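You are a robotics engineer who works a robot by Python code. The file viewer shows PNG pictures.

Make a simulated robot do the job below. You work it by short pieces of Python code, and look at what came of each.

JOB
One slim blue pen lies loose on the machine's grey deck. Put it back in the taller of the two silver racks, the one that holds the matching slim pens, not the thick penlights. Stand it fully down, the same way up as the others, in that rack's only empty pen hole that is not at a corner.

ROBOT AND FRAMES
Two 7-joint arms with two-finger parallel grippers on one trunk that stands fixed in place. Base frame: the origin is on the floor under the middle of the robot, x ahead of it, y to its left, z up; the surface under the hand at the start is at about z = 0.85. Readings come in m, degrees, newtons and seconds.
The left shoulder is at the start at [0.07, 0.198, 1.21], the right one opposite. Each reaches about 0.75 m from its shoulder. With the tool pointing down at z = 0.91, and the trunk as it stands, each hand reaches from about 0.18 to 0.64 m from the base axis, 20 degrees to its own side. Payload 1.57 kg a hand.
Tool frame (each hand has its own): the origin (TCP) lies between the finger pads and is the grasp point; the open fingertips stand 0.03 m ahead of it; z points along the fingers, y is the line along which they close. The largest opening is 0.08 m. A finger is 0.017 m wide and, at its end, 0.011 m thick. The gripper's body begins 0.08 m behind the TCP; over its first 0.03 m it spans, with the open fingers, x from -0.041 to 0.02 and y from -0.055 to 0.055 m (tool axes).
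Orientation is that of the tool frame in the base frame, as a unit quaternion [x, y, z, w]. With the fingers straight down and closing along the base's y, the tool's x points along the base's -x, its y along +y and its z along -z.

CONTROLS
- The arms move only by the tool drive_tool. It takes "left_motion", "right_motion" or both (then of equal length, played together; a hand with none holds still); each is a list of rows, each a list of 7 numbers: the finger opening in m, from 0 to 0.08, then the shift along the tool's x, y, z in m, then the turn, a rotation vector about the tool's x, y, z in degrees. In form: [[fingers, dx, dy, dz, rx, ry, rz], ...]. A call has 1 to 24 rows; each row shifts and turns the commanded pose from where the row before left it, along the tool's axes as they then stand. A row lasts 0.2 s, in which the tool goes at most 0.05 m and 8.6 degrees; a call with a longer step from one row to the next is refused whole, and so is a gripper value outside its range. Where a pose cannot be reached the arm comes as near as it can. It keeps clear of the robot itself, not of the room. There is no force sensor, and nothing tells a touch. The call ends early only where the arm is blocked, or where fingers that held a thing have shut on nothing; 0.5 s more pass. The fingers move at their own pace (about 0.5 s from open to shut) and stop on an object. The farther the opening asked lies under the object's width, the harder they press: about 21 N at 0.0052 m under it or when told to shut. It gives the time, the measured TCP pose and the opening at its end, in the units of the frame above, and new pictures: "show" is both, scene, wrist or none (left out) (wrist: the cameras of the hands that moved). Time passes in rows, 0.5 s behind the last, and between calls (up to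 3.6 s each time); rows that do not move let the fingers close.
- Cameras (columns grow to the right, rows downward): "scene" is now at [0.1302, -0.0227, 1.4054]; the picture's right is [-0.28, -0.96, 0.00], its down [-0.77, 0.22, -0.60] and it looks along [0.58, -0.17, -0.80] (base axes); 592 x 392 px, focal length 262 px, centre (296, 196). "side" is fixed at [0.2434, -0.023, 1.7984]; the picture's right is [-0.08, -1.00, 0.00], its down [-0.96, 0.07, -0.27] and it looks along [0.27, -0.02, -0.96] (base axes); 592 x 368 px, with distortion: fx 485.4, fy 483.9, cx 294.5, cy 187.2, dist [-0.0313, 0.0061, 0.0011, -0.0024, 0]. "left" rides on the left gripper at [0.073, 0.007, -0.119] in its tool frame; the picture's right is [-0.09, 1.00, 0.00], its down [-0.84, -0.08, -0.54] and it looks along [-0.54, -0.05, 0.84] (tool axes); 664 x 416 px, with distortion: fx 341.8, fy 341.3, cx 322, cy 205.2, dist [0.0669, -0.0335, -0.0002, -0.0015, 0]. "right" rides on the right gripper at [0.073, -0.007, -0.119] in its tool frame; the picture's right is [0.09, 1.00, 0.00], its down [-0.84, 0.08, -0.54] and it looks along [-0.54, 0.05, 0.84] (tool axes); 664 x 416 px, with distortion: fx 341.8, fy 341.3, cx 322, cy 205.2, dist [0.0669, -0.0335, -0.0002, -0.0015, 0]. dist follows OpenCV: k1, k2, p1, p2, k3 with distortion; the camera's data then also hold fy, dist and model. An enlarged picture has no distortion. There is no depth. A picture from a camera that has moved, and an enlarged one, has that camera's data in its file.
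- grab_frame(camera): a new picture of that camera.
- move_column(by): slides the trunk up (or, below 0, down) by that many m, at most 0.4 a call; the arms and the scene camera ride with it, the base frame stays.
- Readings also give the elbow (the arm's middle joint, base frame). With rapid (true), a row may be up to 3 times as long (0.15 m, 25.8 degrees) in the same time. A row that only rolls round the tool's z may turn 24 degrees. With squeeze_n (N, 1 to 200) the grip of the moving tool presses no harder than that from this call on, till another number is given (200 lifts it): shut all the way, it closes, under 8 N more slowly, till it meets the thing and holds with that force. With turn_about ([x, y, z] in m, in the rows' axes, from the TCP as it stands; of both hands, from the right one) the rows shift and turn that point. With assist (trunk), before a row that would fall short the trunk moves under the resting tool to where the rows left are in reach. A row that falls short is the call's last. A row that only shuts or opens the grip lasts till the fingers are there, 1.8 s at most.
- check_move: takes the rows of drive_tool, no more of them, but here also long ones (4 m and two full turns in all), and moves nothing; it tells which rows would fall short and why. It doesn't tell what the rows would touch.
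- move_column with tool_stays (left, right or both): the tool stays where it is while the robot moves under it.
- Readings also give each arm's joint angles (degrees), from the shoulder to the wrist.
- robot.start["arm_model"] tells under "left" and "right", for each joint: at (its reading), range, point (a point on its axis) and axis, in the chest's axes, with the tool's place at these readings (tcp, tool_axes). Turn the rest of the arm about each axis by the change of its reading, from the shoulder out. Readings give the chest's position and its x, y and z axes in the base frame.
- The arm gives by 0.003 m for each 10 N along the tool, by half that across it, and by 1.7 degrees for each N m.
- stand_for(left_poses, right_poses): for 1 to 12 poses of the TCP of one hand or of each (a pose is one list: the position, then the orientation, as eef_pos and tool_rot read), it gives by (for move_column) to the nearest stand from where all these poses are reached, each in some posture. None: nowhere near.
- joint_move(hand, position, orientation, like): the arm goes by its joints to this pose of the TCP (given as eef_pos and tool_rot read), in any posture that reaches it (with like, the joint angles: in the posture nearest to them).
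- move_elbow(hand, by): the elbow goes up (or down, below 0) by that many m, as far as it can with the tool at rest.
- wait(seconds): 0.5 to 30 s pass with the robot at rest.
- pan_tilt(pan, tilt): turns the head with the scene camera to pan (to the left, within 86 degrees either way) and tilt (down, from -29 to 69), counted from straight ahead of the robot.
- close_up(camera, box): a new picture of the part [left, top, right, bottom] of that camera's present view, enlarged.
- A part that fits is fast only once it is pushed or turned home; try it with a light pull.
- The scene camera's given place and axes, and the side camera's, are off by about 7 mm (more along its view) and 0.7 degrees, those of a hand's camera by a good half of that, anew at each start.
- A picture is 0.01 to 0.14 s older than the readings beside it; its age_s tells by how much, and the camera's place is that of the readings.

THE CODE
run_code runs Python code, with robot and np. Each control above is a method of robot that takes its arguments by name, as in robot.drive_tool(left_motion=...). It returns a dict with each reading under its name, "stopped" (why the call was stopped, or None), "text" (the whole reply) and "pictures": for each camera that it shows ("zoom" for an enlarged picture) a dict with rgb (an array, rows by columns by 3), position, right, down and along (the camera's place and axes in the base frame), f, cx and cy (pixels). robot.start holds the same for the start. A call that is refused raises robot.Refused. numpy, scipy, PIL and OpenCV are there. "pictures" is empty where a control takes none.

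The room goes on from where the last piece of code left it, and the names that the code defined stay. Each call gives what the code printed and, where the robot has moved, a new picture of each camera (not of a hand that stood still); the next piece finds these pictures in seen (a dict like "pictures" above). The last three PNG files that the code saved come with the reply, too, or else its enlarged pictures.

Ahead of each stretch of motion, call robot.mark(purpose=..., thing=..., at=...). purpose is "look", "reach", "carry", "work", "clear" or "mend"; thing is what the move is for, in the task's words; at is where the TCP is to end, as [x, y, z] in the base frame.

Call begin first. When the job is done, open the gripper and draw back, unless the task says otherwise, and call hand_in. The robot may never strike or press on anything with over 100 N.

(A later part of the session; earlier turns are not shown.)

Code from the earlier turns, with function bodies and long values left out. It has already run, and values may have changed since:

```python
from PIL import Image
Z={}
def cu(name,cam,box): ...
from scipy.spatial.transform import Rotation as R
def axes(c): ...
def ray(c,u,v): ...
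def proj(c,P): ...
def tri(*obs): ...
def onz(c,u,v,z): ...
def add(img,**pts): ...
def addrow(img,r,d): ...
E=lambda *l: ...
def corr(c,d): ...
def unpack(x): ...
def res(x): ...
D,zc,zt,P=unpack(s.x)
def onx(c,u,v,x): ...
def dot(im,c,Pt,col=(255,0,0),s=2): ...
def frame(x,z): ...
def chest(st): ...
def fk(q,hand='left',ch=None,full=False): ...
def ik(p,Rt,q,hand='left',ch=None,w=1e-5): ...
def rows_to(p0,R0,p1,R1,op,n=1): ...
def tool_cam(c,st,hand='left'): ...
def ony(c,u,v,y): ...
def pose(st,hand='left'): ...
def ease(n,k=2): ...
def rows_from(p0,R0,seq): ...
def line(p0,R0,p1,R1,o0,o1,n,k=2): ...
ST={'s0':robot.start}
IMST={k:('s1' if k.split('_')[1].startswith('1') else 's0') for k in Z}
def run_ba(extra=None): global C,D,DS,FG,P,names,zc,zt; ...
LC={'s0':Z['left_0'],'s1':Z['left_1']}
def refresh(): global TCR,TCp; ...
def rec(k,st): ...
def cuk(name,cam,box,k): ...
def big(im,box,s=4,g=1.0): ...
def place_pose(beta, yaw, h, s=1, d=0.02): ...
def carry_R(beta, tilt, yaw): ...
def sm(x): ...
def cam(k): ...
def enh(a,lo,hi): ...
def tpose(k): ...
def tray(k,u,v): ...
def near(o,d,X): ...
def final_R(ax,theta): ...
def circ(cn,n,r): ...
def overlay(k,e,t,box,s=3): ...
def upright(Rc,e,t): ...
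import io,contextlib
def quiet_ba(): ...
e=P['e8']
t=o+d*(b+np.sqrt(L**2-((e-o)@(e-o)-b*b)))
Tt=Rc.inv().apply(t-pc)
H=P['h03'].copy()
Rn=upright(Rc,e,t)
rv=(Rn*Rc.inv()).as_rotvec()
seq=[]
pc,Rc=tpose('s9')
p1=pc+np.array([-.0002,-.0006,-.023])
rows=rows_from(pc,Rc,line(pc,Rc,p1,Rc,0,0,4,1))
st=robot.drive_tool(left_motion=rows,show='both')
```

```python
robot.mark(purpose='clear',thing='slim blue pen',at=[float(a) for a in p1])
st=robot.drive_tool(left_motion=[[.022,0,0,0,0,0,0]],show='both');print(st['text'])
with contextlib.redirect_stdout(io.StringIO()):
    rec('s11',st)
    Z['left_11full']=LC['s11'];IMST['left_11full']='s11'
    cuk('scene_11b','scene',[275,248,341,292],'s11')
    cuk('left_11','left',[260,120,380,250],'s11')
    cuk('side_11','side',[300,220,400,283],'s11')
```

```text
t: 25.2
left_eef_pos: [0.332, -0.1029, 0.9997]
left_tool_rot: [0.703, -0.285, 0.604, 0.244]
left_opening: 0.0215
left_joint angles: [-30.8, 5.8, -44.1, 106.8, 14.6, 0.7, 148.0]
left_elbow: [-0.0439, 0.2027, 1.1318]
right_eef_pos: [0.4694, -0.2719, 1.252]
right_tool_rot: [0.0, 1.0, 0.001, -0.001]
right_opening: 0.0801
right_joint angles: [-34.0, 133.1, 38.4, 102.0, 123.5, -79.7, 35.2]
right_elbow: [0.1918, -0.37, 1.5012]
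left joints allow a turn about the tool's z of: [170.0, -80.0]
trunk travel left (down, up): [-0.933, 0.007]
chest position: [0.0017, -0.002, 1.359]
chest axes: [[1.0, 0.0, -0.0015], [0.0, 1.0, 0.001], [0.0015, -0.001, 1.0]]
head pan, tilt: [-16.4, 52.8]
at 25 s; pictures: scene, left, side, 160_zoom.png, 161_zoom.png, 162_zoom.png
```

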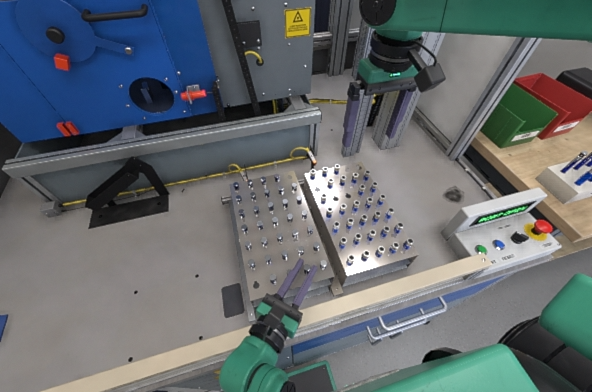

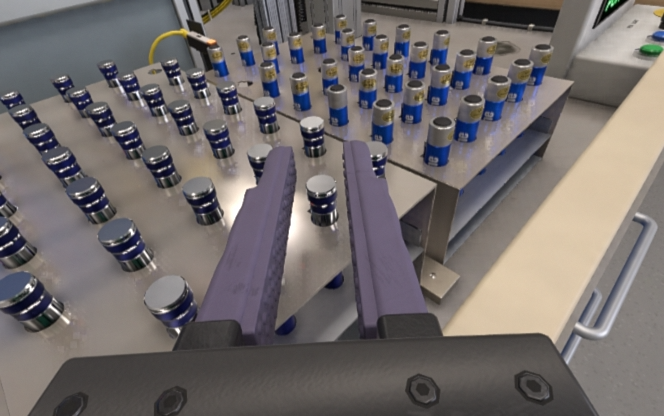

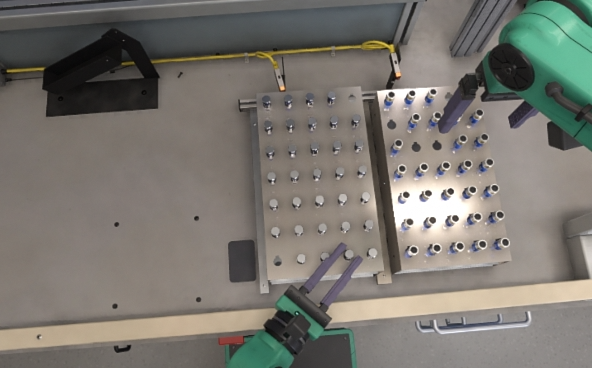

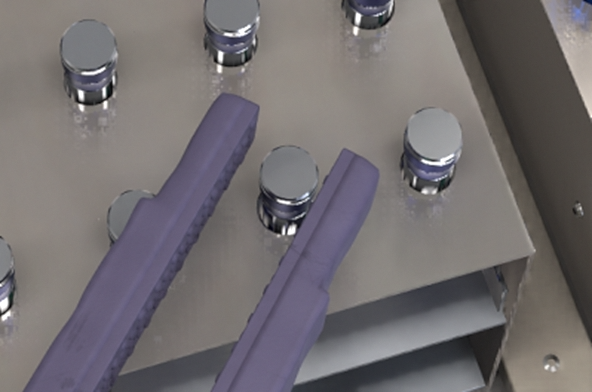

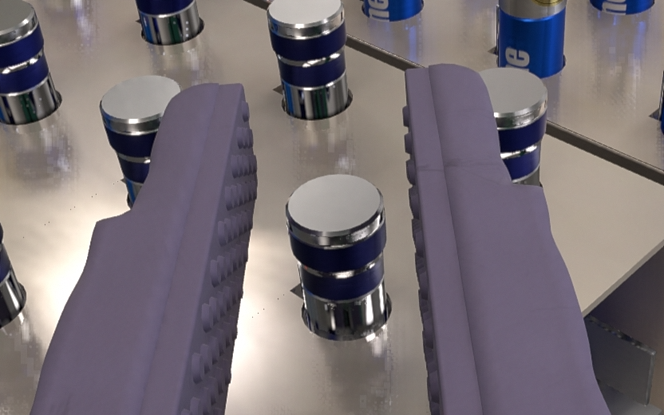

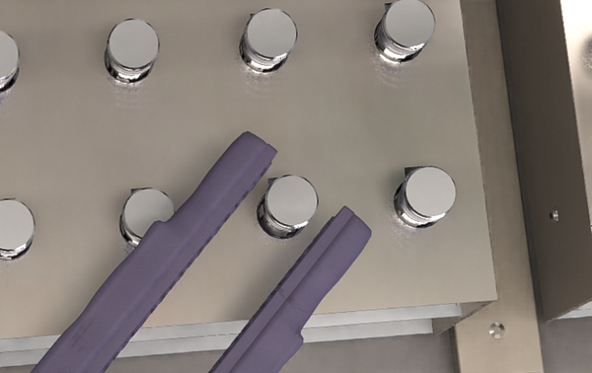

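```python
add('left_11',e11=(335,204),cap13=(139,98));add('side_11',e11=(293,199),cap04=(431,191),cap13=(271,32));add('scene_11b',e11=(289,172),cap04=(434,133),cap12=(89,44))
add('left_11full',cap01=(165,291),cap11=(115,229),cap12=(199,186),cap14=(312,123))
P['e11']=np.array([.35,-.12,.983])
quiet_ba();print('pen top',P['e11'],'others',P['cap02'],P['cap04'],P['cap13'])
pc,Rc=tpose('s11')
p1=pc+np.array([-.01,.05,.10])
seq=[(.0215+(.08-.0215)*s,np.r_[pc[:2]+(p1-pc)[:2]*s**1.6,pc[2]+.10*s],Rc) for s in ease(6)]
rows=rows_from(pc,Rc,seq)
for r in rows: r[0]=min(r[0],.08)
print(robot.check_move(left_motion=rows)['text'])
```

```text
rms 0.6371299015812832 zc 0.9824400302446156 zt 0.9625262531676865 FG [0.0082 0.0008 0.0293] finger res [-0.9  0.6 -0.1 -1.2  0.3 -0.7  0.2 -0.2  0.5  0.8 -0.4  0.2 -1.2  0.
  big ('left_caps', 'h64', array([ 28., 376.])) [ 0.282  -2.1973]
  big ('left_7caps', 'cap63', array([345.,  33.])) [-1.8362 -2.5145]
  big ('scene_8b', 'tNR', array([533., 372.])) [ 0.1383 -2.0437]
  big ('left_8full', 'tNR', array([424., 267.])) [1.2869 2.8962]
('s7', 'left') [-0.0003 -0.0006  0.    ] [-0.0856 -0.1421  0.0563]
('s7', 'scene') [-0.0002 -0.0002 -0.0002] [ 0.0205 -0.0101 -0.0544]
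('s8', 'left') [ 0.0001 -0.0003  0.0008] [ 0.0081 -0.04   -0.1603]
('s8', 'scene') [ 0.0001 -0.0002 -0.0003] [-0.026   0.0292  0.0797]
('s9', 'left') [ 0.0015  0.0003 -0.0005] [0.0412 0.0586 0.059 ]
('s9', 'scene') [-0.0001 -0.0001  0.    ] [ 0.0144  0.0293 -0.005 ]
h03 [ 0.3499 -0.1198  0.9625]
pen top [ 0.351  -0.1213  0.9818] others [ 0.3503 -0.0805  0.9825] [ 0.3503 -0.1602  0.9825] [ 0.3992 -0.1201  0.9825]
every row is in reach
at 25 s; pictures: scene, side
```

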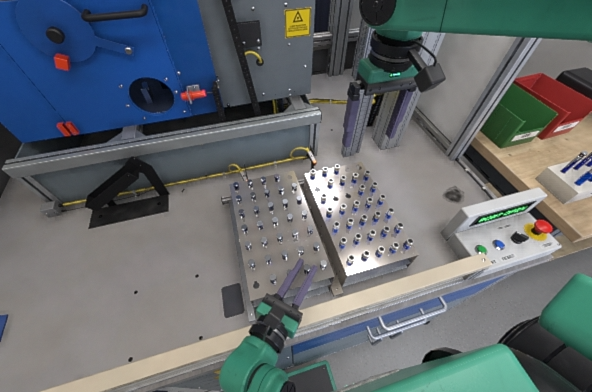

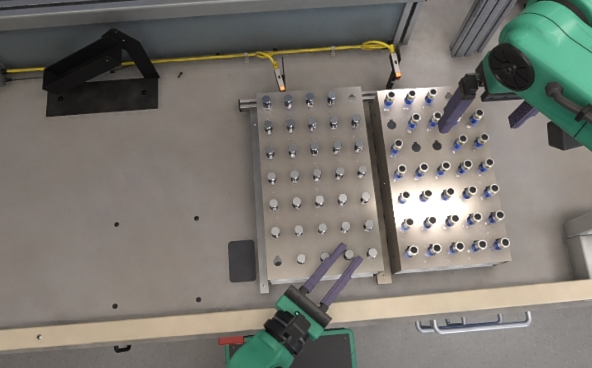

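```python
robot.mark(purpose='clear',thing='slim blue pen',at=[float(a) for a in p1])
st=robot.drive_tool(left_motion=rows,show='both');print(st['text'])
with contextlib.redirect_stdout(io.StringIO()):
    a=cu('side_end','side',[230,70,410,300]);b=cu('scene_end','scene',[235,240,345,320])
Image.fromarray(np.hstack([Z['side_all']['rgb'],a['rgb']])).save('b.png')
Image.fromarray(b['rgb']).save('c.png')
```

```text
t: 27.1
left_eef_pos: [0.321, -0.0512, 1.0989]
left_tool_rot: [0.705, -0.286, 0.6, 0.246]
left_opening: 0.0801
left_joint angles: [-43.3, 12.3, -40.5, 135.8, 10.3, -15.4, 150.4]
left_elbow: [-0.084, 0.2327, 1.1647]
right_eef_pos: [0.4693, -0.2717, 1.2521]
right_tool_rot: [0.0, 1.0, 0.001, -0.001]
right_opening: 0.0801
right_joint angles: [-34.0, 133.2, 38.4, 102.0, 123.5, -79.7, 35.2]
right_elbow: [0.1939, -0.3694, 1.5003]
left joints allow a turn about the tool's z of: [360.0, -50.0]
trunk travel left (down, up): [-0.933, 0.007]
chest position: [0.0015, -0.0018, 1.359]
chest axes: [[1.0, 0.0, -0.0013], [0.0, 1.0, 0.0008], [0.0013, -0.0008, 1.0]]
head pan, tilt: [-16.4, 52.8]
at 27 s; pictures: scene, left, side, b.png, c.png
```

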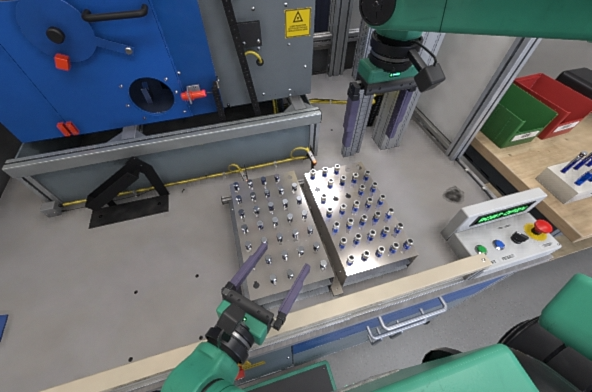

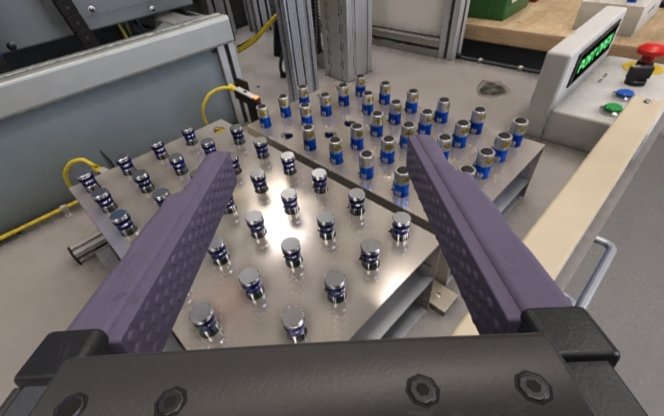

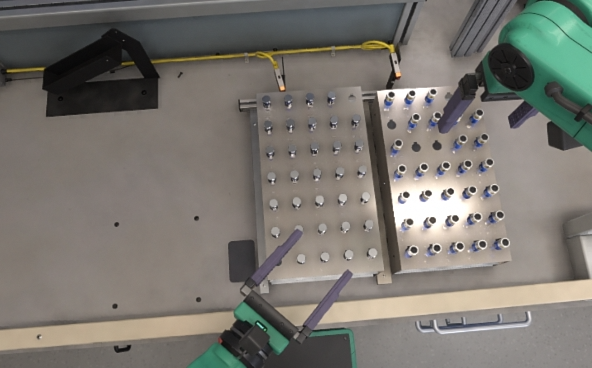

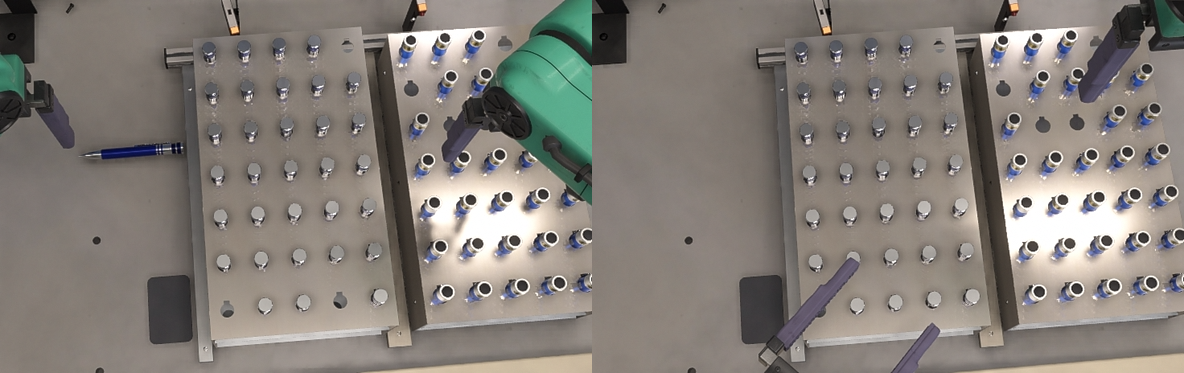

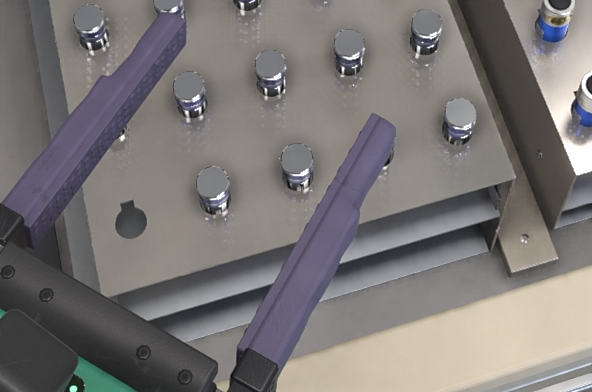

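Request:
hand_in()

```text
Handed in.
```

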